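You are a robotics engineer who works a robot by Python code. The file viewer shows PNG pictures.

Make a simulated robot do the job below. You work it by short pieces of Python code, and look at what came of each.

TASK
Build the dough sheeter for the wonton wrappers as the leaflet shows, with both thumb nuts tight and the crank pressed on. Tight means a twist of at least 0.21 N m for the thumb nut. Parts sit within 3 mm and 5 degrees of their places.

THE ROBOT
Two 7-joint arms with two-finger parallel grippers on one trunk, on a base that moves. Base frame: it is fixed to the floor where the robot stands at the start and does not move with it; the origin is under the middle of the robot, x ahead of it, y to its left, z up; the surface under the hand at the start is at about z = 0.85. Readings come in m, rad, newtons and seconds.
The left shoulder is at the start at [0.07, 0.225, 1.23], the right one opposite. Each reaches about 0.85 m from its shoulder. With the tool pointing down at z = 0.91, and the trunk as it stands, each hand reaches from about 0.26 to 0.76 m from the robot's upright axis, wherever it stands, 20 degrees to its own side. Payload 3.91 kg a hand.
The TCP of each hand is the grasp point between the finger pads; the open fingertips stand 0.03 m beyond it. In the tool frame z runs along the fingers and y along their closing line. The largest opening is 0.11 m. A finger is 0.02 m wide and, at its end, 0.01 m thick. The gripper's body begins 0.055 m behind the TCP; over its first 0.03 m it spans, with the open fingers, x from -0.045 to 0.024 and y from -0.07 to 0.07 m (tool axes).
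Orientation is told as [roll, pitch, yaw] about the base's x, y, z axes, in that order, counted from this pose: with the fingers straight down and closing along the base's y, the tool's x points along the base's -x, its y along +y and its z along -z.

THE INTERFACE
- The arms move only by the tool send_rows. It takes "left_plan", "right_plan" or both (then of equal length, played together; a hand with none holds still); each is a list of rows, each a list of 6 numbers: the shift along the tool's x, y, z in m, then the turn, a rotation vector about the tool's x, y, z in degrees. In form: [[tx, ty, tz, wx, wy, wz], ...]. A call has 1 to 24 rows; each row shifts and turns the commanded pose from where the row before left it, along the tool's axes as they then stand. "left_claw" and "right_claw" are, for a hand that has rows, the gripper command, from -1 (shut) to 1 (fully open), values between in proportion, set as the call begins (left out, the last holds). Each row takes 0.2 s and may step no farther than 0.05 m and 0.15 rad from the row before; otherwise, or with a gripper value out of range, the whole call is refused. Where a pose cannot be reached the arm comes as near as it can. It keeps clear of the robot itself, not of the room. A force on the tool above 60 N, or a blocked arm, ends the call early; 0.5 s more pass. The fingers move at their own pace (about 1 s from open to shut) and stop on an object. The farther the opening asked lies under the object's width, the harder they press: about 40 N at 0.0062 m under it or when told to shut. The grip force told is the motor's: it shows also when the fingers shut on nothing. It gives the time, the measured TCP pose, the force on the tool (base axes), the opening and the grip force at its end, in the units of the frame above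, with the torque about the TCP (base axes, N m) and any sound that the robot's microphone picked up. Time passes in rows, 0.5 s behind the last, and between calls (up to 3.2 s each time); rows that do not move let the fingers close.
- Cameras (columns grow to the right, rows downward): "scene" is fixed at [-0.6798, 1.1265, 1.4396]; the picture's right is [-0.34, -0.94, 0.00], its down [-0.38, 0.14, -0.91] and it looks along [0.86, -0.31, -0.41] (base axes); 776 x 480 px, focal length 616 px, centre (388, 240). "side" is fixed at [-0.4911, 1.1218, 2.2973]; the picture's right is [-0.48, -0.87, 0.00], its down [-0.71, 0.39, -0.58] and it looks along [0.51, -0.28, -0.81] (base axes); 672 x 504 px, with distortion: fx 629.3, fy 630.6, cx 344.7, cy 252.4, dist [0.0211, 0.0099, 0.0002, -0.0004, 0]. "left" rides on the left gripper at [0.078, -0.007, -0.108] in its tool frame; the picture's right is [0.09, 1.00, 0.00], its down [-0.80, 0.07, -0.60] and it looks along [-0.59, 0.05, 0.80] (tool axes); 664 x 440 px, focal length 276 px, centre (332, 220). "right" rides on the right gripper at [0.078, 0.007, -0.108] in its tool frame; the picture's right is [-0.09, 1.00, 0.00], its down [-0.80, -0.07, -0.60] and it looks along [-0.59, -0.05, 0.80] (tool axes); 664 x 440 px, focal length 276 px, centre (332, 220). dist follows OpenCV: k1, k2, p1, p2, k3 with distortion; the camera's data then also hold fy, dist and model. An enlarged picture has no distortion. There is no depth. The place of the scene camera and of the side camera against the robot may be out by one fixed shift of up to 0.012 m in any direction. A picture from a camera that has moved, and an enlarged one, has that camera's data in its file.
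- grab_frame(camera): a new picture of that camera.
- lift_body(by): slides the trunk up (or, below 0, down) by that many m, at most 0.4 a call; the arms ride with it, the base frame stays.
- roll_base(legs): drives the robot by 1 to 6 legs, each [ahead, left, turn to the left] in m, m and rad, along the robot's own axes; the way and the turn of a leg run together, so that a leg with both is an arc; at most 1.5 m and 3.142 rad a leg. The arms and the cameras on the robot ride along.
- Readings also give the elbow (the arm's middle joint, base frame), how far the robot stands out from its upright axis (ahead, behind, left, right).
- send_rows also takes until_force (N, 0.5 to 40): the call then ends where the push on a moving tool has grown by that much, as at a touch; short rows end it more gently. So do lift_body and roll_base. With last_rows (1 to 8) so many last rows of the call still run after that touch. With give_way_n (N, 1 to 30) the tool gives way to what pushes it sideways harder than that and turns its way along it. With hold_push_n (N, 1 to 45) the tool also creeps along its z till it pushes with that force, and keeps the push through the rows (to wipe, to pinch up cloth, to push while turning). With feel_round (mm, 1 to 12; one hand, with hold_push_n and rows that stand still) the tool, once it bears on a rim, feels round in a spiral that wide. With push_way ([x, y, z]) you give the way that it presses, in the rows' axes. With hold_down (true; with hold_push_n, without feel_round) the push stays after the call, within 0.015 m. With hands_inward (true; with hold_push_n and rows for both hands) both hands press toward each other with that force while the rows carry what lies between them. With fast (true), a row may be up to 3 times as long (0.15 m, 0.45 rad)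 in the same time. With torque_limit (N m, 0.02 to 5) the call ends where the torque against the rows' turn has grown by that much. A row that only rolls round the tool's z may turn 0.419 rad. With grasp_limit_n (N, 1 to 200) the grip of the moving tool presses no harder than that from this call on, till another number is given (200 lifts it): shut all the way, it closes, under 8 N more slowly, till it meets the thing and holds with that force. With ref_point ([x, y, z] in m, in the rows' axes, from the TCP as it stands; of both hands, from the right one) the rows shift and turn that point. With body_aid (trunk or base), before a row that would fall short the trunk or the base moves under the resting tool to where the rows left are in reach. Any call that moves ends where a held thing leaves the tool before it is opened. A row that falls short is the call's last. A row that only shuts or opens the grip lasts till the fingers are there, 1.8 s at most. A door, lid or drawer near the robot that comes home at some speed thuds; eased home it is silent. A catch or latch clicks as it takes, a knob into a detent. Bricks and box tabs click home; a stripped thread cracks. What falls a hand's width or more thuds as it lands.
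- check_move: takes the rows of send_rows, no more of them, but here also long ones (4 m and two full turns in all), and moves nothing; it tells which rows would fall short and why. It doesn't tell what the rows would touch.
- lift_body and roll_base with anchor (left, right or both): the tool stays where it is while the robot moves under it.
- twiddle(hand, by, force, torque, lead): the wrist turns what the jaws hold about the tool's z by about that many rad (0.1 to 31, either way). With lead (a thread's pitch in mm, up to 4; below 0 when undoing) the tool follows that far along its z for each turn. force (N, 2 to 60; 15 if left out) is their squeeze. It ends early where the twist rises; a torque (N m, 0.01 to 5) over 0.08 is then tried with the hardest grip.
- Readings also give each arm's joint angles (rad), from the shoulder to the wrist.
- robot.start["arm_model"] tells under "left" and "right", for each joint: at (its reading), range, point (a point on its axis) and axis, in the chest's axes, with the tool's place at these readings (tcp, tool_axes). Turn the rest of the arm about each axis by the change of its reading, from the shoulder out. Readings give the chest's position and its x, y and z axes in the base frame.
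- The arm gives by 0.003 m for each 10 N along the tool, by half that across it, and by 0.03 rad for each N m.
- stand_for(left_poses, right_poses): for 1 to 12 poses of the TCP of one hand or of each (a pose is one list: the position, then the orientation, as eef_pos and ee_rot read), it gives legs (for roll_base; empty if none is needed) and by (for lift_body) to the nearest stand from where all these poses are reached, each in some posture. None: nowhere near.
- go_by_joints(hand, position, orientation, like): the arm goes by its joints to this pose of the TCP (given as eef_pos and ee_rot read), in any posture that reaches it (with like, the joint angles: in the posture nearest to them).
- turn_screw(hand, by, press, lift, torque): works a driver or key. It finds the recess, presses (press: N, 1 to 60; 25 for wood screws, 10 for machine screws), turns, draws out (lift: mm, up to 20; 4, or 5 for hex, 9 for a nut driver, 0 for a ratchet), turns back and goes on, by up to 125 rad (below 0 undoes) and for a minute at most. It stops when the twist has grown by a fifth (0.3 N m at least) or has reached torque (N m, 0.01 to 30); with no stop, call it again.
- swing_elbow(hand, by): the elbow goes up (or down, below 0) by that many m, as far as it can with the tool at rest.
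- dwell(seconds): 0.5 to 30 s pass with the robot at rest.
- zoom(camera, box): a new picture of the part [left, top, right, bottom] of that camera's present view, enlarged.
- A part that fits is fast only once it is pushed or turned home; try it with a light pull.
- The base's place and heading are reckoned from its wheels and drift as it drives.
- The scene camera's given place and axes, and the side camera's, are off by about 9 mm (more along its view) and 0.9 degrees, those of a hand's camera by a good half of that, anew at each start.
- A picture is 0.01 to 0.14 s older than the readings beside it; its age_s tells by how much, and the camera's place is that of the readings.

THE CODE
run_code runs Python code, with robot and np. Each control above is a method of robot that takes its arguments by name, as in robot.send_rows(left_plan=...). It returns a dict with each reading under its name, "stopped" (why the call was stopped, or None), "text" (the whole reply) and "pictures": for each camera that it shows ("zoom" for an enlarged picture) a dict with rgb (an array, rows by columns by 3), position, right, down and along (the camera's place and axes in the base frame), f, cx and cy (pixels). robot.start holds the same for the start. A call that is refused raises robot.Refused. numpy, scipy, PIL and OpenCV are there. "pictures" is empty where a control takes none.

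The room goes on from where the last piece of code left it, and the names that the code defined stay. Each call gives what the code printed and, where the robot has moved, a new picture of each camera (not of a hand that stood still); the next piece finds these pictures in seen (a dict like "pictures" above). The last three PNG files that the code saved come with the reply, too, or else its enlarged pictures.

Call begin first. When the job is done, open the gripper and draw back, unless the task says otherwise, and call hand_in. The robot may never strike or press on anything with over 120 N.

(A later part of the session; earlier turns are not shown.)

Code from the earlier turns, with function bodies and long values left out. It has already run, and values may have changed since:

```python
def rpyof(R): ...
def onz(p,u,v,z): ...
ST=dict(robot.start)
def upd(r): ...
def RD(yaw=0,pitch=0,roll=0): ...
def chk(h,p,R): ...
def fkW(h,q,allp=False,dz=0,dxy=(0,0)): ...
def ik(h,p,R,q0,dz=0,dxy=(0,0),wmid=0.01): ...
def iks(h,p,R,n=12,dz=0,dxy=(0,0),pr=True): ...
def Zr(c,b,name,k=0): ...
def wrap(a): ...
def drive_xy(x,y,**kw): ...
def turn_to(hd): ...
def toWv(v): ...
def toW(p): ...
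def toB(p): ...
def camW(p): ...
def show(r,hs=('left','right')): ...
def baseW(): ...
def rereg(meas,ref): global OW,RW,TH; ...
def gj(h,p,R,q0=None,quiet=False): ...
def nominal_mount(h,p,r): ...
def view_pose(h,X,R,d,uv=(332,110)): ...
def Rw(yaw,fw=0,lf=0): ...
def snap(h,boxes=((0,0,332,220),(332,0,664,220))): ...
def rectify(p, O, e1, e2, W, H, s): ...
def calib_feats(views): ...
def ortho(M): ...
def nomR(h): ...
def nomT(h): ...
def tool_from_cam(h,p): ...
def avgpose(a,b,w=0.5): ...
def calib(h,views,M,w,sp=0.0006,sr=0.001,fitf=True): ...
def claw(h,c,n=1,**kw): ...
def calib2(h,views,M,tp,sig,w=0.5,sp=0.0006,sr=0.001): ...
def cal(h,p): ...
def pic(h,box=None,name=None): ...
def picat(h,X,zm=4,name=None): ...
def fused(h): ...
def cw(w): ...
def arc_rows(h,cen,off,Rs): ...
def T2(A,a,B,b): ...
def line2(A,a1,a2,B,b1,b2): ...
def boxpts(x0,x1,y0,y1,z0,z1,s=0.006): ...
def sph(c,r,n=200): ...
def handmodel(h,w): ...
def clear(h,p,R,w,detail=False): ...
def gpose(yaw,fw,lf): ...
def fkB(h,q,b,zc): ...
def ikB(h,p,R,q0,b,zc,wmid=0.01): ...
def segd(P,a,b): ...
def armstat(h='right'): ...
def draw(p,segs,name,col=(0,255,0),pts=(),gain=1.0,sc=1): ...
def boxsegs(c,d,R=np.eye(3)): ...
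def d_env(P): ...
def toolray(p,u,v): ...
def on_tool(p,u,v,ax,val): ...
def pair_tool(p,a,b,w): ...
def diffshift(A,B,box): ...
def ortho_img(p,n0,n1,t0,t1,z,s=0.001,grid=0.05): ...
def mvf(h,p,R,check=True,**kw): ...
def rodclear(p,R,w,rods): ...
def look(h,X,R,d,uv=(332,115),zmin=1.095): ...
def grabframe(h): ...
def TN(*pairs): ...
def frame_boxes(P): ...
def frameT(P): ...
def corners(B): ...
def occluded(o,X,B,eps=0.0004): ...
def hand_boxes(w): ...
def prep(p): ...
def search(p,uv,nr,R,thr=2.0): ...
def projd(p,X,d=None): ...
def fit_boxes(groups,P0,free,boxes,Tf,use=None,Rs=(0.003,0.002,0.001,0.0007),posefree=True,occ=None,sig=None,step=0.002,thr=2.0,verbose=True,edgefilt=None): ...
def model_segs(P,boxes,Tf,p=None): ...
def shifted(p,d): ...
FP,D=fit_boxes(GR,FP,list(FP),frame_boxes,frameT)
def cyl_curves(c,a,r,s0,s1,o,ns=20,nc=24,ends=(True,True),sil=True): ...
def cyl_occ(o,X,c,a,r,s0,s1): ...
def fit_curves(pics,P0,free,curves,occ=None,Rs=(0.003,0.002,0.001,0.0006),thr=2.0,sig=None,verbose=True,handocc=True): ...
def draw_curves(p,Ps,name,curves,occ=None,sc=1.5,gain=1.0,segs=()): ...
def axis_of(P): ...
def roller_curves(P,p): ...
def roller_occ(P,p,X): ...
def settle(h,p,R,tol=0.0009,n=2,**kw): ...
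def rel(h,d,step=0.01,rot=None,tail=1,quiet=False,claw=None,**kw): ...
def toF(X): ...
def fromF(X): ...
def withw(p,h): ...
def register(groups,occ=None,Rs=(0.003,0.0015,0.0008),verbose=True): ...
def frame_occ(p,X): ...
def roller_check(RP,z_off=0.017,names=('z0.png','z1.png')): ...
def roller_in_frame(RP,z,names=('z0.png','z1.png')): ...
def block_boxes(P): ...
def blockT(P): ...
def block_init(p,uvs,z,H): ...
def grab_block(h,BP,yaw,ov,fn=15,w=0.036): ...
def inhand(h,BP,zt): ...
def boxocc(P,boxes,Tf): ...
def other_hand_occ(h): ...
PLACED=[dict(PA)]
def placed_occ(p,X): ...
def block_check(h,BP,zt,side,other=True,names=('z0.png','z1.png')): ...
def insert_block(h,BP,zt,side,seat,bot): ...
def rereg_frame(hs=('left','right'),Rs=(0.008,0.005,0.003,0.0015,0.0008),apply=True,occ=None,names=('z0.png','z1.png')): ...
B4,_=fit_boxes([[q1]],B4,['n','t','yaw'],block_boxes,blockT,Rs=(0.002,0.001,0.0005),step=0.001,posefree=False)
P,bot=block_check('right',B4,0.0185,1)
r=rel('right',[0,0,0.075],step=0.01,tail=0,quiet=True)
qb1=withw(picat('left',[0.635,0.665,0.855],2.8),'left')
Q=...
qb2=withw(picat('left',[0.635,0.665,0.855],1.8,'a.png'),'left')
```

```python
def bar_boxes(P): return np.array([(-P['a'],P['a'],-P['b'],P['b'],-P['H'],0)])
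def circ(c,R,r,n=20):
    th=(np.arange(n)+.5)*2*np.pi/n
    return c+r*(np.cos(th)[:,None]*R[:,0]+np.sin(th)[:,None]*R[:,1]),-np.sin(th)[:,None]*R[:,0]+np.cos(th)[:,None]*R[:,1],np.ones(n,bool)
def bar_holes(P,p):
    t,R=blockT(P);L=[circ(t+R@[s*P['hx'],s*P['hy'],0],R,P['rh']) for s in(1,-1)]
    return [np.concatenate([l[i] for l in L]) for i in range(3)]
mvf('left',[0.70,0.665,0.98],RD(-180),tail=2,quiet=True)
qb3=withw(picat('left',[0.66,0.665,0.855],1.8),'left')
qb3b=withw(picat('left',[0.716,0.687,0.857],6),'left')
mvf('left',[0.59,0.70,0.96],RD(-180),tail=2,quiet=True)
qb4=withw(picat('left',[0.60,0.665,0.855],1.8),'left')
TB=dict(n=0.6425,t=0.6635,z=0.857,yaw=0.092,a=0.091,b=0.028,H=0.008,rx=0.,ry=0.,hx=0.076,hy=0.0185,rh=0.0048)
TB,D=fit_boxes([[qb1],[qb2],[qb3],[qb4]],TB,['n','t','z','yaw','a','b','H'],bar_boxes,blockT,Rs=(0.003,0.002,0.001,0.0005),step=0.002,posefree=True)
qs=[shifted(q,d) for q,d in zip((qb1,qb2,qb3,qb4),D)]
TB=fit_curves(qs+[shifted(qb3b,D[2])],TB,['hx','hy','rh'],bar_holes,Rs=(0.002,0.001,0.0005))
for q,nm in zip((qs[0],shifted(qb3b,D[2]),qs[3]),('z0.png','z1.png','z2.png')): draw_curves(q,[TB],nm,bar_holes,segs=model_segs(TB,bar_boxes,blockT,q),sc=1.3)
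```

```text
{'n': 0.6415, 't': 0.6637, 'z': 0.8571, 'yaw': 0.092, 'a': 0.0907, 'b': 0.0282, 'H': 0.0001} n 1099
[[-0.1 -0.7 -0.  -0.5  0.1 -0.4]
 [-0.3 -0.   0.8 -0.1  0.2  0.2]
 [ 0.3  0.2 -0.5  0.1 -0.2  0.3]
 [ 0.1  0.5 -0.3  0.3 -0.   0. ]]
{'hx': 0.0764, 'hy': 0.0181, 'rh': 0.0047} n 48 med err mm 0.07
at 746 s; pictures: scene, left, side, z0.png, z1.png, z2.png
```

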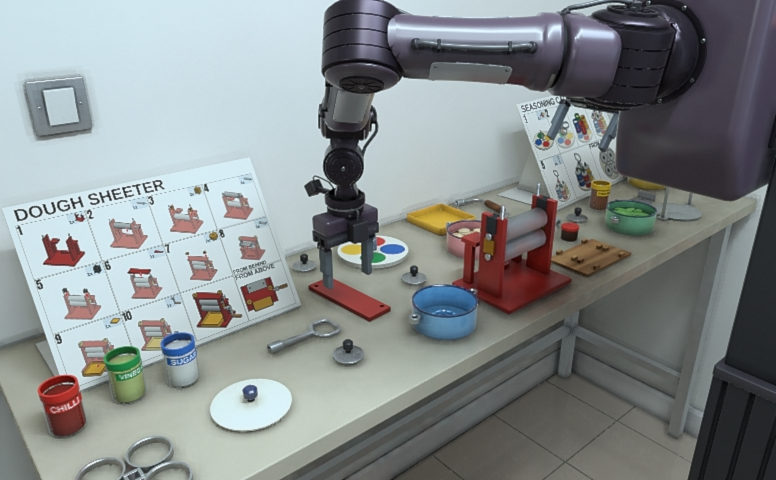

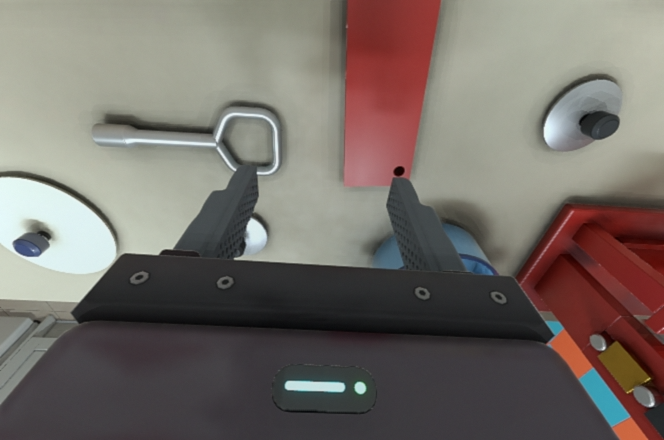

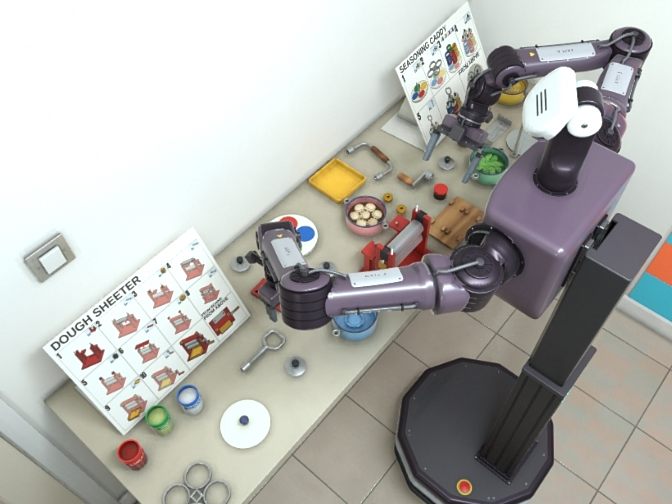

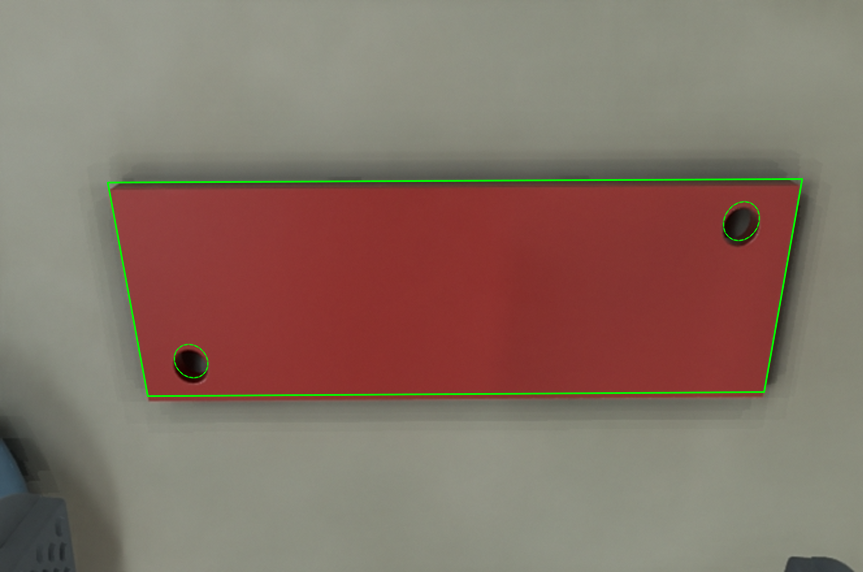

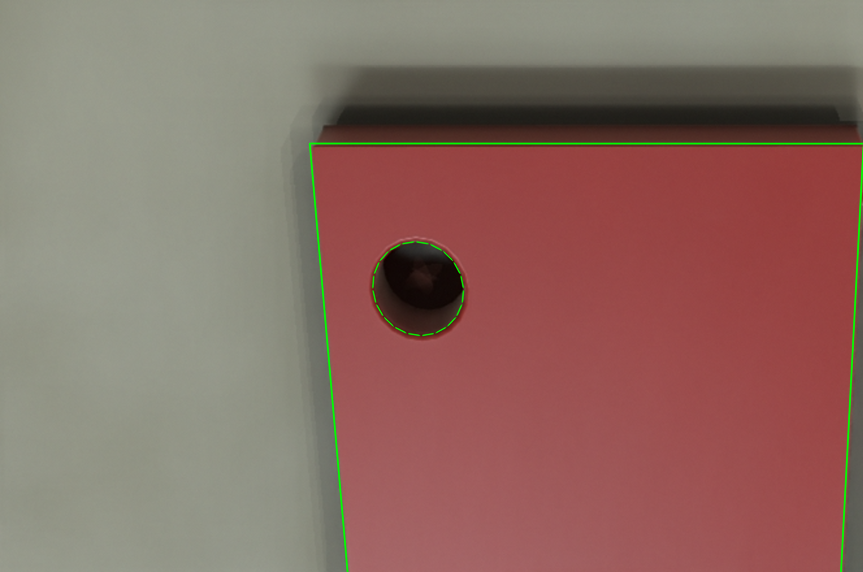

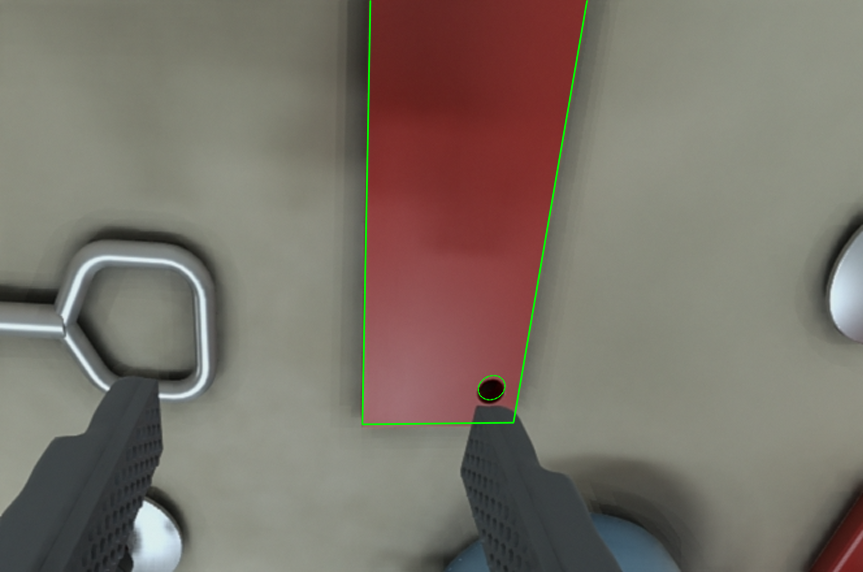

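```python
TB.update(H=0.008,z=0.8575,t=0.663,b=0.028,a=0.0905)
TB,D=fit_boxes([[qb1],[qb2],[qb3,qb3b],[qb4]],TB,['n','t','z','yaw','a','b','H'],bar_boxes,blockT,Rs=(0.001,0.0008,0.0005),step=0.002,posefree=True,sig=dict(H=0.0005))
qs=[shifted(q,d) for q,d in zip((qb1,qb2,qb3,qb4),D)]
TB=fit_curves(qs+[shifted(qb3b,D[2])],TB,['hx','hy','rh'],bar_holes,Rs=(0.001,0.0005))
for q,nm in zip((qs[0],shifted(qb3b,D[2]),qs[3]),('z0.png','z1.png','z2.png')): draw_curves(q,[TB],nm,bar_holes,segs=model_segs(TB,bar_boxes,blockT,q),sc=1.3)
```

```text
{'n': 0.6418, 't': 0.6634, 'z': 0.8583, 'yaw': 0.0918, 'a': 0.0903, 'b': 0.0281, 'H': 0.0083} n 714
[[-0.  -0.  -0.1 -0.  -0.1 -0.5]
 [ 0.  -0.1  0.1 -0.  -0.   0.2]
 [ 0.  -0.1 -0.1 -0.  -0.   0.3]
 [-0.   0.1  0.1  0.   0.   0. ]]
{'hx': 0.0761, 'hy': 0.0181, 'rh': 0.0046} n 66 med err mm 0.1
at 746 s; pictures: z0.png, z1.png, z2.png
```

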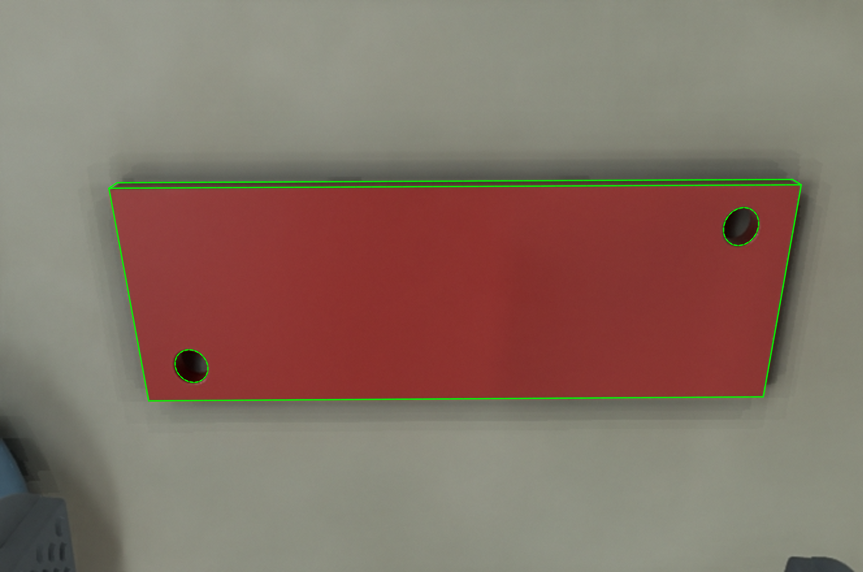

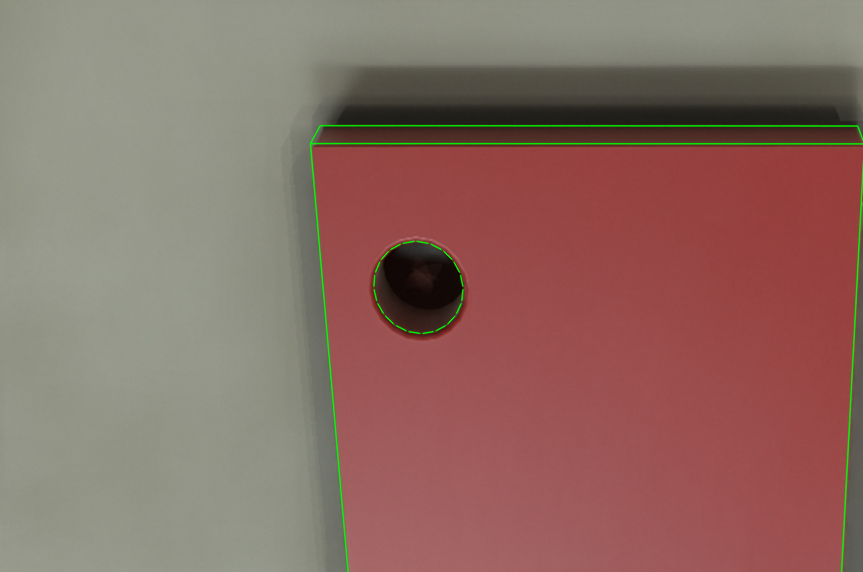

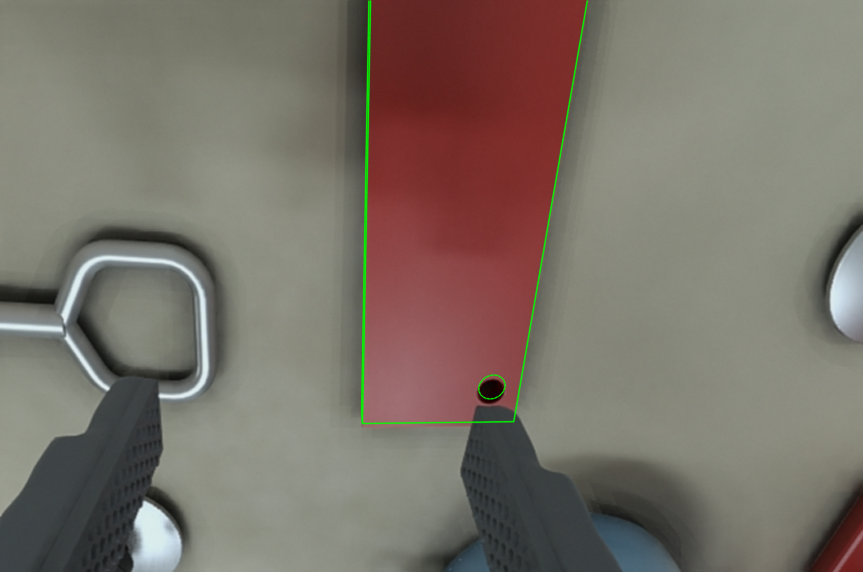

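```python
Rb=RD(-180+np.degrees(TB['yaw']))
mvf('left',[TB['n'],TB['t'],0.905],Rb,step=0.02,claw=cw(0.068),tail=3)
q=withw(pic('left',[166,0,498,220]),'left')
P,_=fit_boxes([[q]],TB,['n','t','yaw'],bar_boxes,blockT,Rs=(0.002,0.001,0.0005),step=0.002,posefree=False,sig=dict(n=0.001))
d=np.array([TB['n'],P['t'],0.8805])-q['tp'];dy=np.degrees(wrap(2*(P['yaw']-rpyof(q['tR'])[2]))/2);print(d,dy)
rel('left',[d[0],d[1],-0.012],rot=[0,0,dy],quiet=True,tail=0)
r=rel('left',[0,0,d[2]+0.012],step=0.002,until_force=3,tail=2)
print(fused('left')[0])
pic('left',[166,60,498,280],'a.png')
```

```text
t=747.7 stop=None
 left pW=[0.6436 0.6601 0.906 ] rpyW=[   0.11   -0.23 -174.38] F=[0.1 0.  0.4] T=[-0.    0.01  0.  ] w=0.068 g=0.1 q=[ 1.52  0.65 -2.14  1.24 -0.99  0.14 -0.83]
  fused [0.6439 0.6608 0.9056] err mm [ 2.2 -2.6  0.6] deg [-0.07  0.17  0.35]
{'n': 0.6418, 't': 0.6623, 'yaw': 0.0905} n 108
[-0.0022  0.0015 -0.0251] -0.42063111740007536
t=750.4 stop=None
 left pW=[0.6413 0.6619 0.8803] rpyW=[  -0.23    0.23 -174.84] F=[-0.2  0.2  1.2] T=[-0.06 -0.01 -0.01] w=0.0679 g=0.0 q=[ 1.47  0.62 -2.14  1.2  -0.94  0.13 -0.84]
[0.6411 0.6622 0.8797]
at 750 s; pictures: scene, left, side, a.png
```

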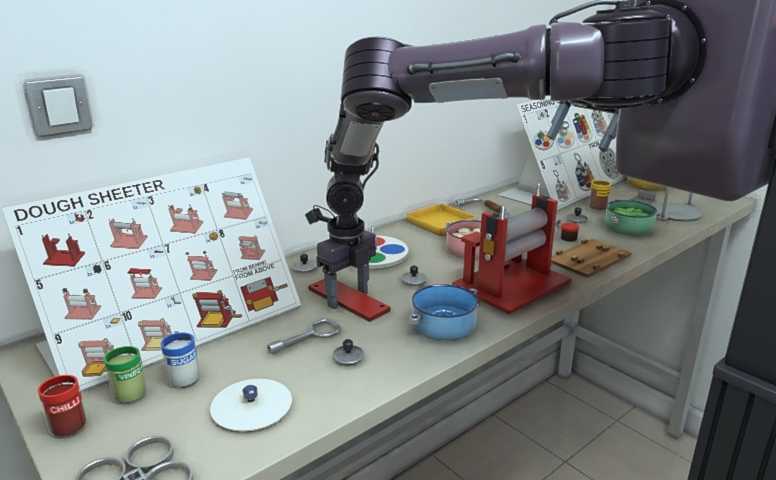

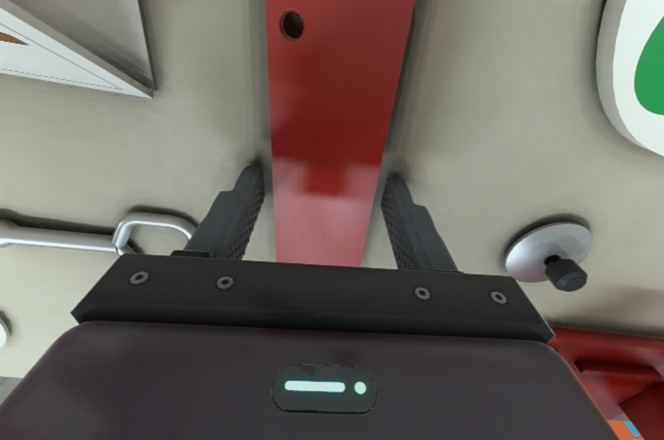

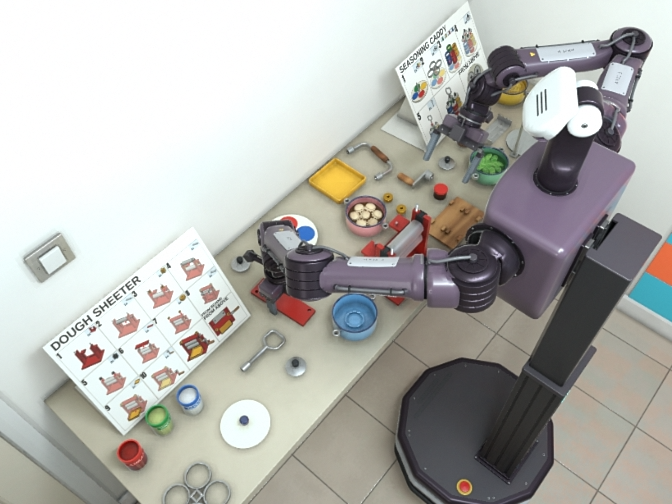

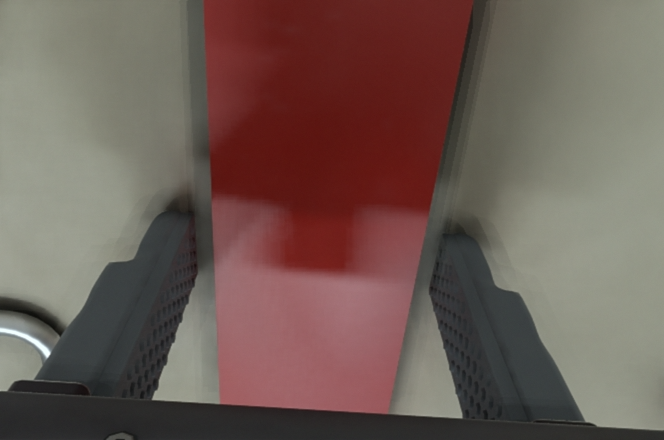

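```python
r=claw('left',-1,6,grasp_limit_n=20);show(r,('left',))
H1=pic('left',[240,0,420,120])
r=rel('left',[0,0,0.004],step=0.002,tail=8);H2=pic('left',[240,0,420,120]);print(diffshift(H1,H2,(130,30,260,160)))
r=rel('left',[0,0,0.008],step=0.003,tail=6);H2=pic('left',[240,0,420,120],'a.png');print(diffshift(H1,H2,(130,30,260,160)))
```

```text
t=752.8 stop=None
 left pW=[0.6409 0.6619 0.8801] rpyW=[  -0.06    0.   -174.95] F=[ 0.3 -0.9  1.3] T=[-0.13 -0.04  0.04] w=0.0558 g=20.4 q=[ 1.46  0.63 -2.14  1.19 -0.94  0.14 -0.85]
t=754.9 stop=None
 left pW=[0.6418 0.6631 0.8836] rpyW=[   0.     -0.06 -174.89] F=[ 0.   0.1 -3.1] T=[-0.02 -0.   -0.01] w=0.0558 g=20.0 q=[ 1.47  0.63 -2.14  1.2  -0.95  0.13 -0.84]
((0, 0), 0.951)
t=756.8 stop=None
 left pW=[0.6421 0.6637 0.892 ] rpyW=[   0.     -0.06 -174.89] F=[ 0.6  0.8 -2.7] T=[ 0.02 -0.02 -0.02] w=0.0558 g=20.0 q=[ 1.49  0.64 -2.14  1.22 -0.96  0.13 -0.84]
((1, 0), 0.864)
at 757 s; pictures: scene, left, side, a.png
```

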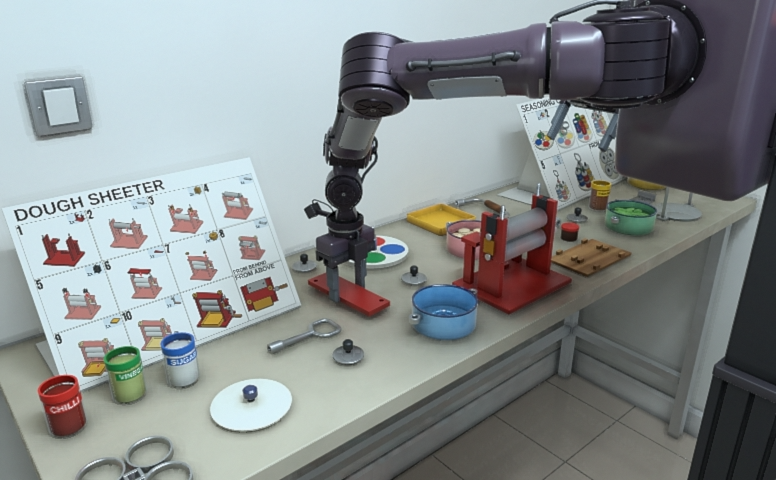

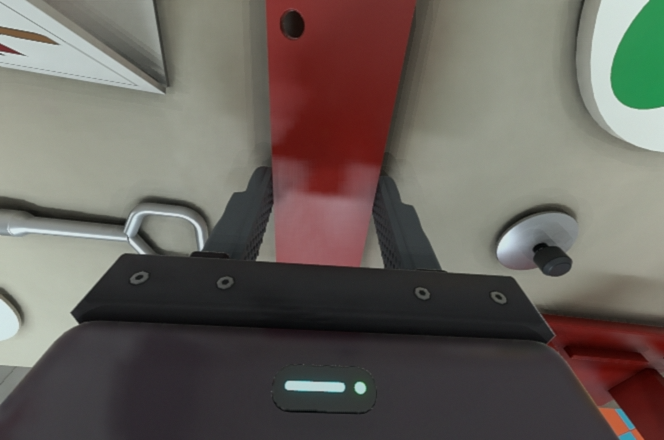

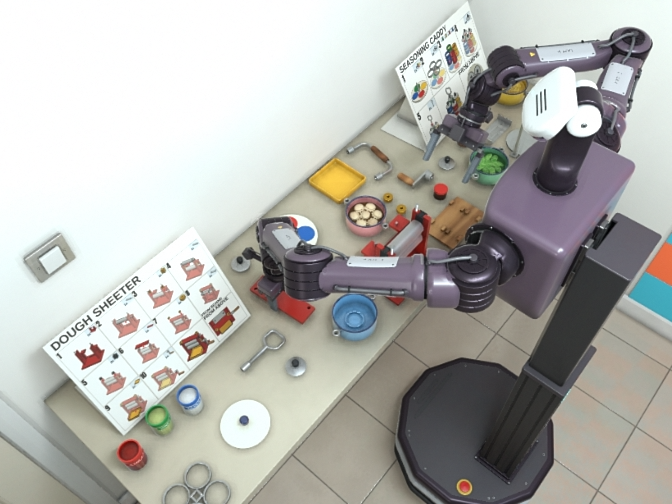

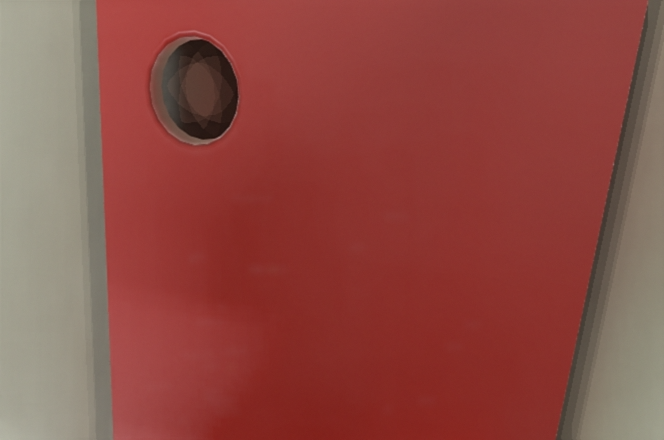

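```python
r=upd(robot.dwell(seconds=4));H2=pic('left',[240,0,420,120]);print(diffshift(H1,H2,(130,30,260,160)))
r=rel('left',[0,0,0.05],step=0.006,tail=0,quiet=True)
r=rel('left',[0,0,0.165],step=0.015,tail=1,quiet=True);H2=pic('left',[240,0,420,120]);print(diffshift(H1,H2,(130,30,260,160)))
Rt=RD(-90+np.degrees(FP['yaw']))
mvf('left',[0.58,0.56,1.105],RD(-130),step=0.015,quiet=True,tail=0)
mvf('left',[FP['n'],FP['t'],1.105],Rt,step=0.015,tail=3)
H2=pic('left',[240,0,420,120],'a.png');print(diffshift(H1,H2,(130,30,260,160)))
show(ST,('right',))
picat('right',[0.475,0.30,1.05],4,'z0.png')
```

```text
((1, 0), 0.862)
((105, 118), 0.585)
t=771.5 stop=None
 left pW=[0.4666 0.3738 1.1086] rpyW=[  0.11   0.   -89.7 ] F=[ 0.6  0.4 -2.3] T=[ 0.01 -0.   -0.01] w=0.0558 g=19.5 q=[ 2.    0.24 -1.89  2.02 -1.2   0.28  1.76]
  fused [0.4664 0.3742 1.1077] err mm [0.7 0.4 2.7] deg [-0.09 -0.08 -0.05]
((-25, 23), 0.417)
t=771.5 stop=None
 right pW=[0.4654 0.1989 1.1456] rpyW=[  0.   -34.95  90.16] F=[ 0.2 -0.4 -0.4] T=[0.   0.01 0.01] w=0.1098 g=0.0 q=[ 2.09  1.38 -2.05  2.3  -1.01  0.44  1.05]
at 772 s; pictures: scene, left, side, a.png, z0.png
```

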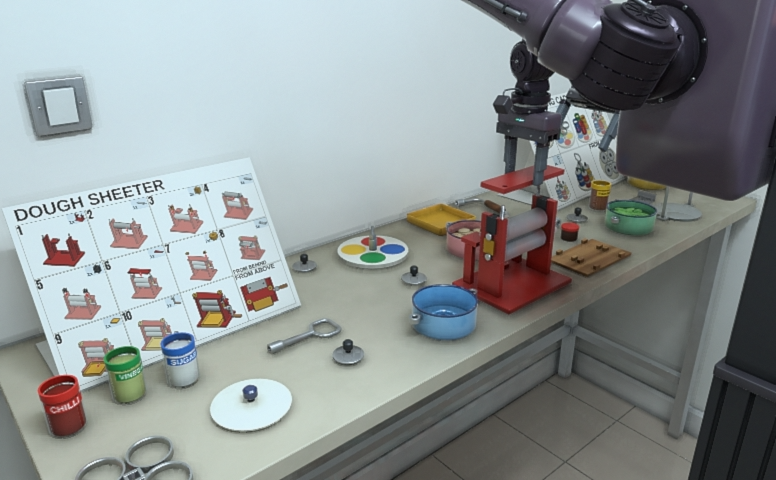

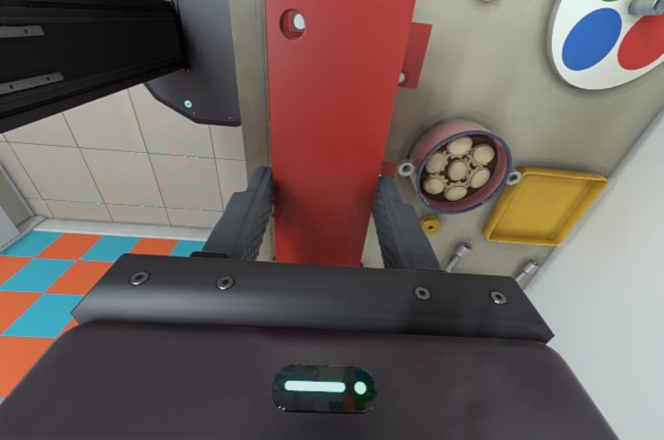

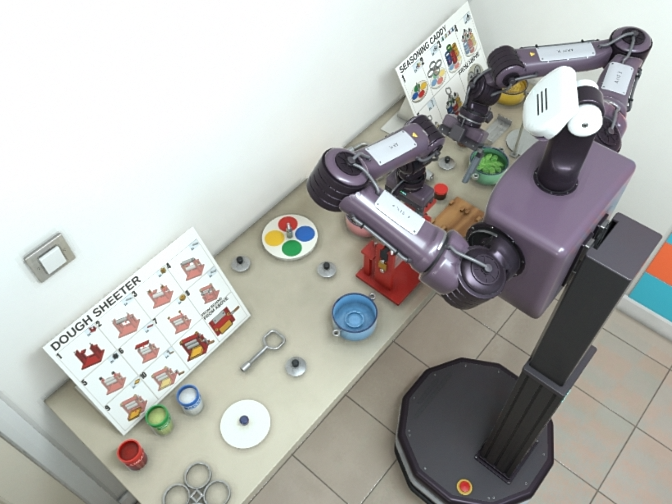

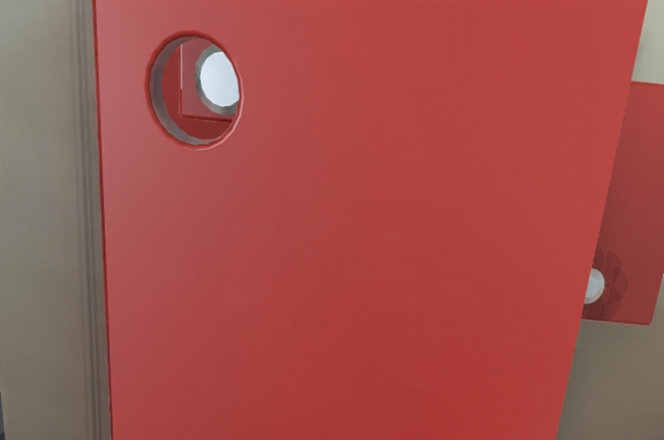

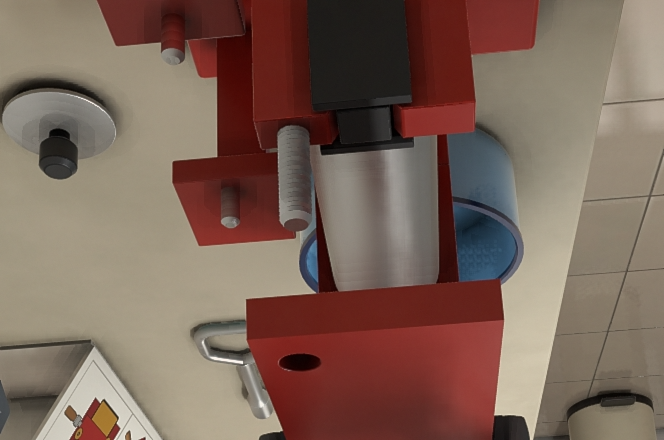

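```python
def stud_xy(s): return fromF([-s*0.018,s*0.076,0])[:2]   # s=+1 left
def bar_check(ztop=0.0215,names=('z0.png','z1.png')):
    tp,tR=fused('left');c=tp+tR@[0,0,ztop];P=dict(TB,n=c[0],t=c[1],z=c[2],yaw=rpyof(tR)[2],rx=0.,ry=0.)
    bo=boxocc(P,bar_boxes,blockT);oh=other_hand_occ('left')
    gr=[withw(picat('right',[0.47,0.29,min(c[2],1.045)],5),'right'),withw(picat('right',[0.47,0.30,0.98],2),'right')]
    gr=register([gr],occ=lambda p,X:bo(p,X)|oh(p,X)|placed_occ(p,X),verbose=False)[0]
    gl=[withw(pic('left',[240,0,420,120]),'left'),withw(pic('left',[166,40,498,260]),'left')]
    P,_=fit_boxes([gr[:1],gl],P,['n','t','z','yaw','rx','ry'],bar_boxes,blockT,Rs=(0.002,0.001,0.0005),step=0.002,posefree=False,occ=lambda p,X:(oh(p,X) if p is gr[0] else np.zeros(len(X),bool)),sig=dict(z=0.002,rx=0.01,ry=0.02,yaw=0.01,n=0.003,t=0.003),verbose=False)
    t,R=blockT(P);E={}
    for s in(1,-1):
        h=t+R@[s*TB['hx'],s*TB['hy'],-TB['H']];sd=1 if h[1]>FP['t'] else -1
        E[sd]=h[:2]-stud_xy(sd);print('left' if sd>0 else 'right','hole bottom off',E[sd],'z',h[2].round(4))
    print('in tool',tR.T@(t-tp))
    st=[]
    for sd in(1,-1):
        X,T,_=circ(np.r_[stud_xy(sd),STZ],np.eye(3),0.003);st+=[(x-0.0004*u,x+0.0004*u) for x,u in zip(X,T)]
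    for q,nm in zip((gr[0],gl[0]),names): draw_curves(q,[P],nm,bar_holes,segs=model_segs(P,bar_boxes,blockT,q)+st,sc=1.5)
    return P,E,gr,gl
STZ=1.05
P,E,gr,gl=bar_check()
```

```text
right hole bottom off [0.0005 0.0002] z 1.0777
left hole bottom off [0.0007 0.0006] z 1.0778
in tool [-0.     -0.0002  0.0216]
at 772 s; pictures: z0.png, z1.png
```

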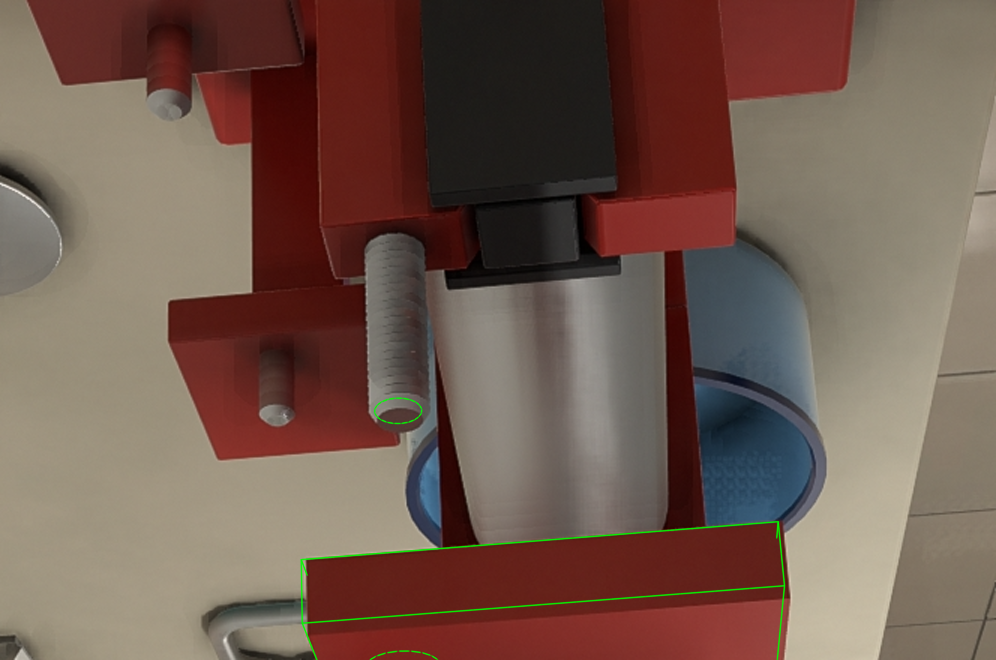

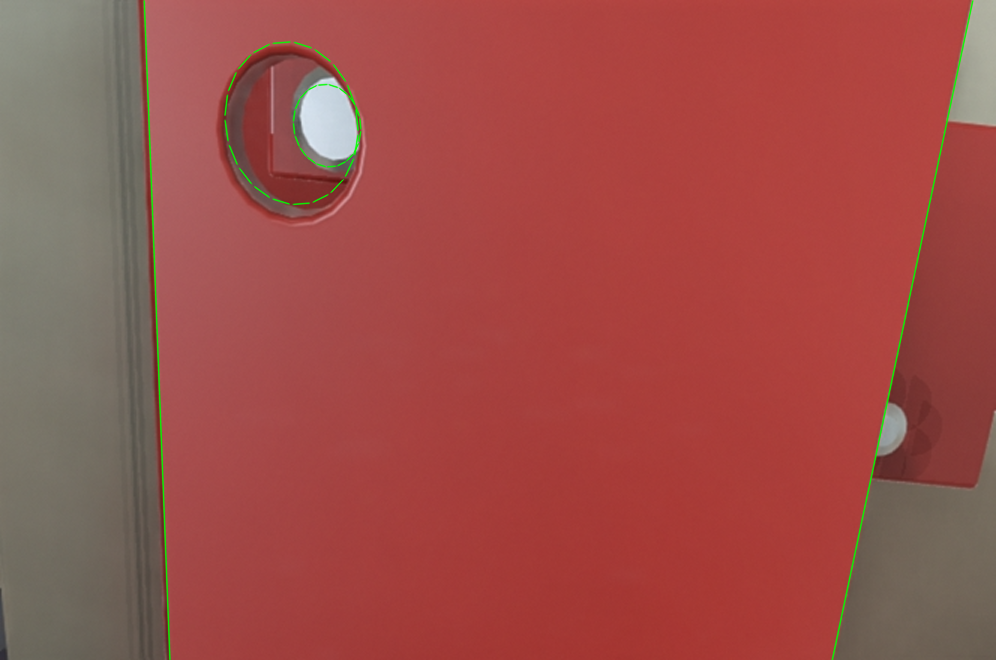

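```python
STZ=1.0515
r=rel('left',[0,0,-(1.0777-1.0548)],step=0.003,until_force=3,tail=3)
P,E,gr,gl=bar_check()
```

```text
t=774.5 stop=None
 left pW=[0.4667 0.3737 1.0816] rpyW=[  0.11   0.   -89.7 ] F=[ 0.3 -0.  -2.3] T=[ 0.01  0.   -0.01] w=0.0558 g=19.6 q=[ 1.95  0.22 -1.94  2.   -1.16  0.22  1.75]
right hole bottom off [ 0.0009 -0.0002] z 1.0526
left hole bottom off [0.0016 0.0003] z 1.052
in tool [ 0.0003 -0.0003  0.0211]
at 775 s; pictures: scene, left, side, z0.png, z1.png
```

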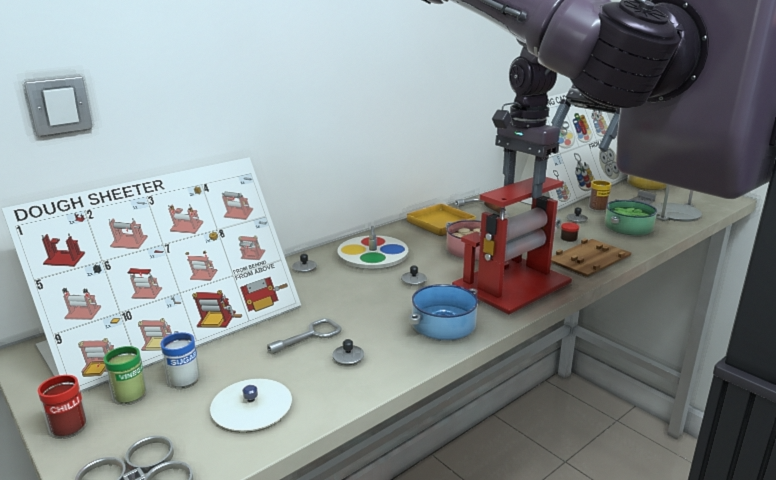

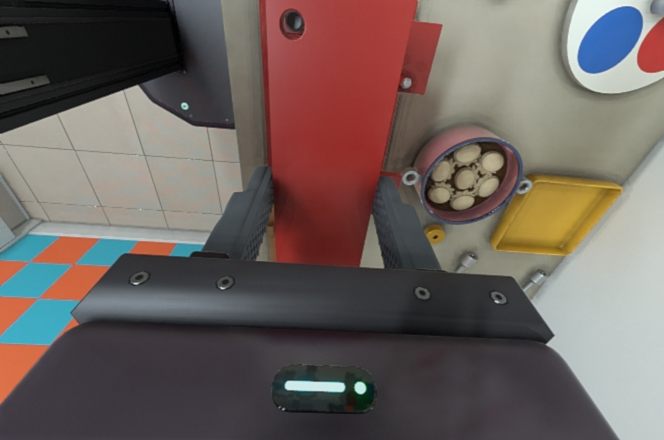

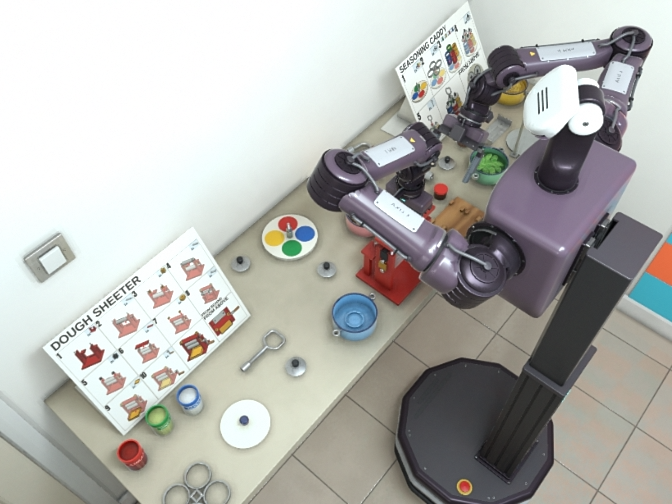

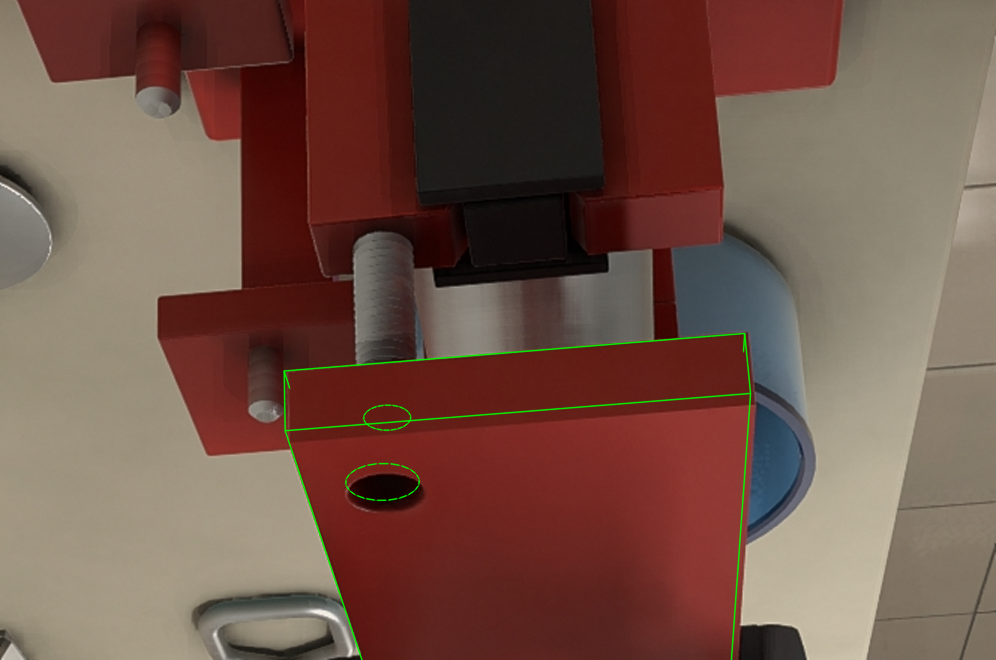

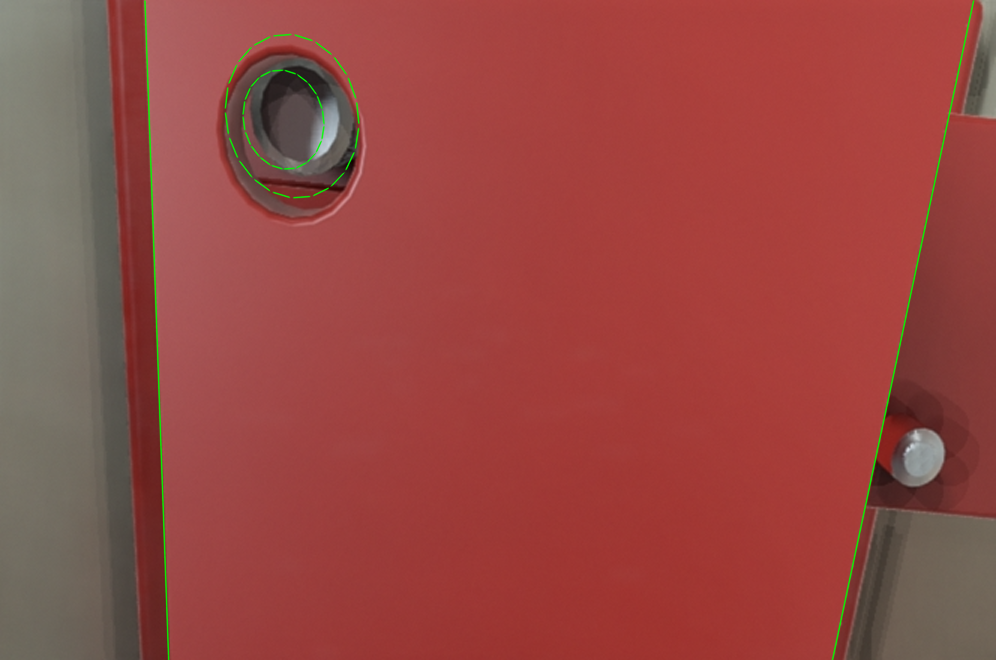

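```python
r=rel('left',[-0.0006,0.0011,0],tail=2,quiet=True)
pic('left',[265,0,325,48],'a.png')
r=rel('left',[0,0,-0.006],step=0.001,until_force=3,tail=2)
pic('left',[265,0,325,48],'z0.png');picat('right',[0.47,0.29,1.04],5,'z1.png')
```

```text
t=777.0 stop=None
 left pW=[0.4658 0.3737 1.0766] rpyW=[  0.11   0.   -89.7 ] F=[ 1.1  0.  -1.8] T=[-0.01 -0.02 -0.01] w=0.0558 g=20.3 q=[ 1.94  0.22 -1.95  2.   -1.16  0.2   1.75]
at 777 s; pictures: scene, left, side, a.png, z0.png, z1.png
```

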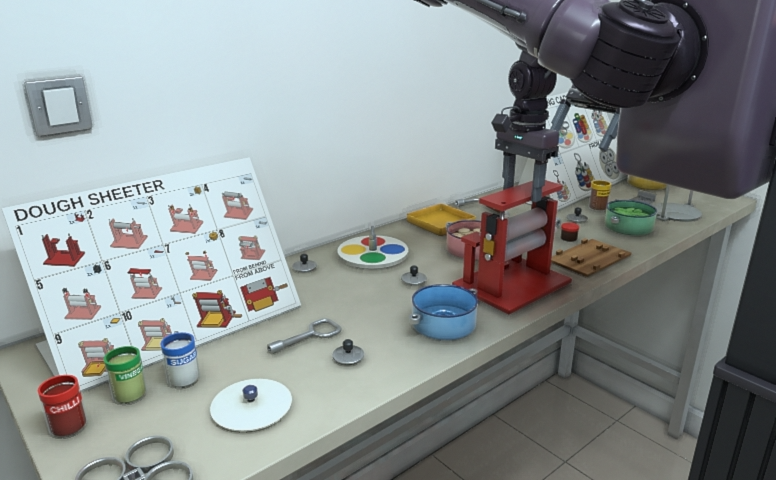

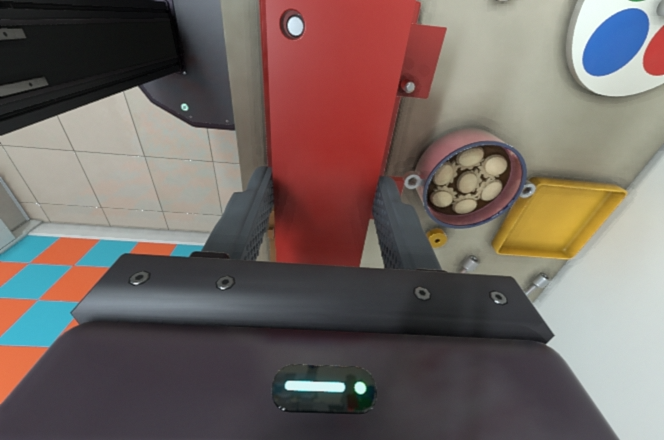

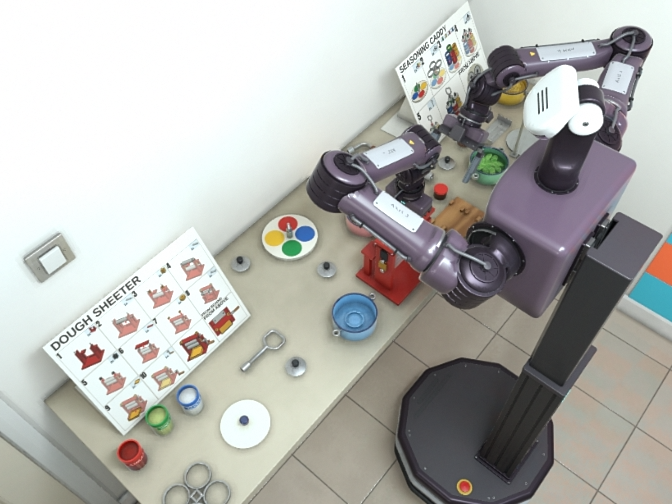

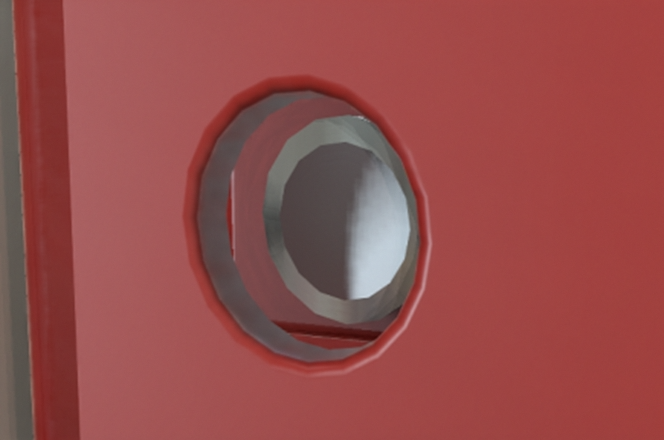

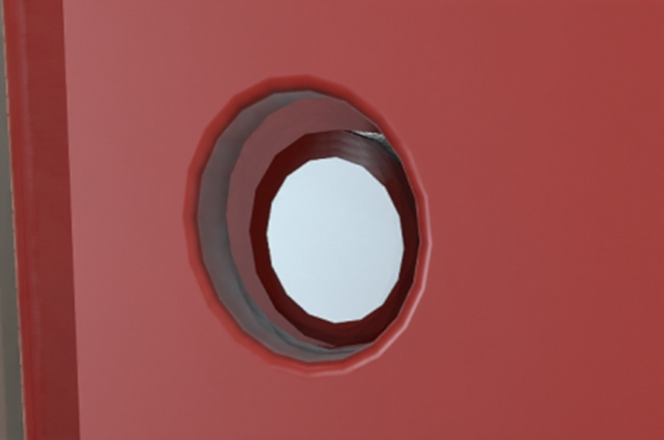

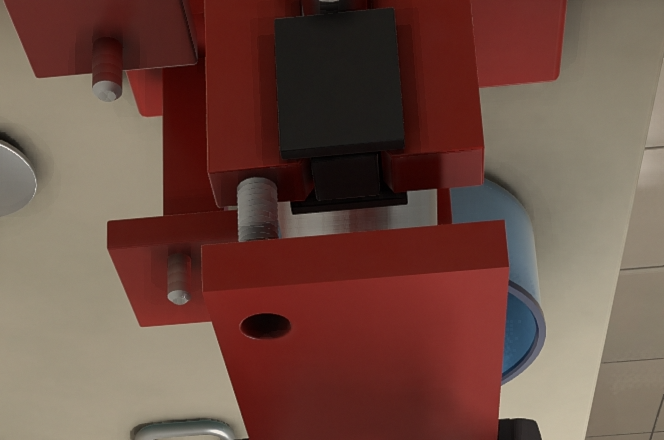

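```python
r=rel('left',[0.0002,-0.0004,-0.008],step=0.001,until_force=4,tail=1)
if not r['stopped']: r=rel('left',[0,0,-0.017],step=0.001,until_force=4,tail=2)
pic('left',[265,0,325,48],'z0.png');picat('right',[0.47,0.29,1.03],5,'z1.png')
```

```text
t=779.4 stop=None
 left pW=[0.466  0.3748 1.0688] rpyW=[  0.11   0.06 -89.7 ] F=[ 0.1  0.4 -1.9] T=[-0.    0.02  0.  ] w=0.0558 g=20.1 q=[ 1.92  0.22 -1.96  2.   -1.15  0.18  1.75]
t=783.4 stop=stopped in row 17 (left hand): the force on the tool changed by as much as was asked; the commanded pose now lies on the row's line, as far along as the tool got
 left pW=[0.4668 0.3734 1.0549] rpyW=[  0.11   0.06 -89.7 ] F=[ 0.1 -0.6 -1.7] T=[0.13 0.06 0.04] w=0.0558 g=20.0 q=[ 1.89  0.21 -1.98  1.98 -1.13  0.15  1.74]
 >stopped in row 17 (left hand): the force on the tool changed by as much as was asked; the commanded pose now lies on the row's line, as far along as the tool got
at 783 s; pictures: scene, left, side, z0.png, z1.png
```

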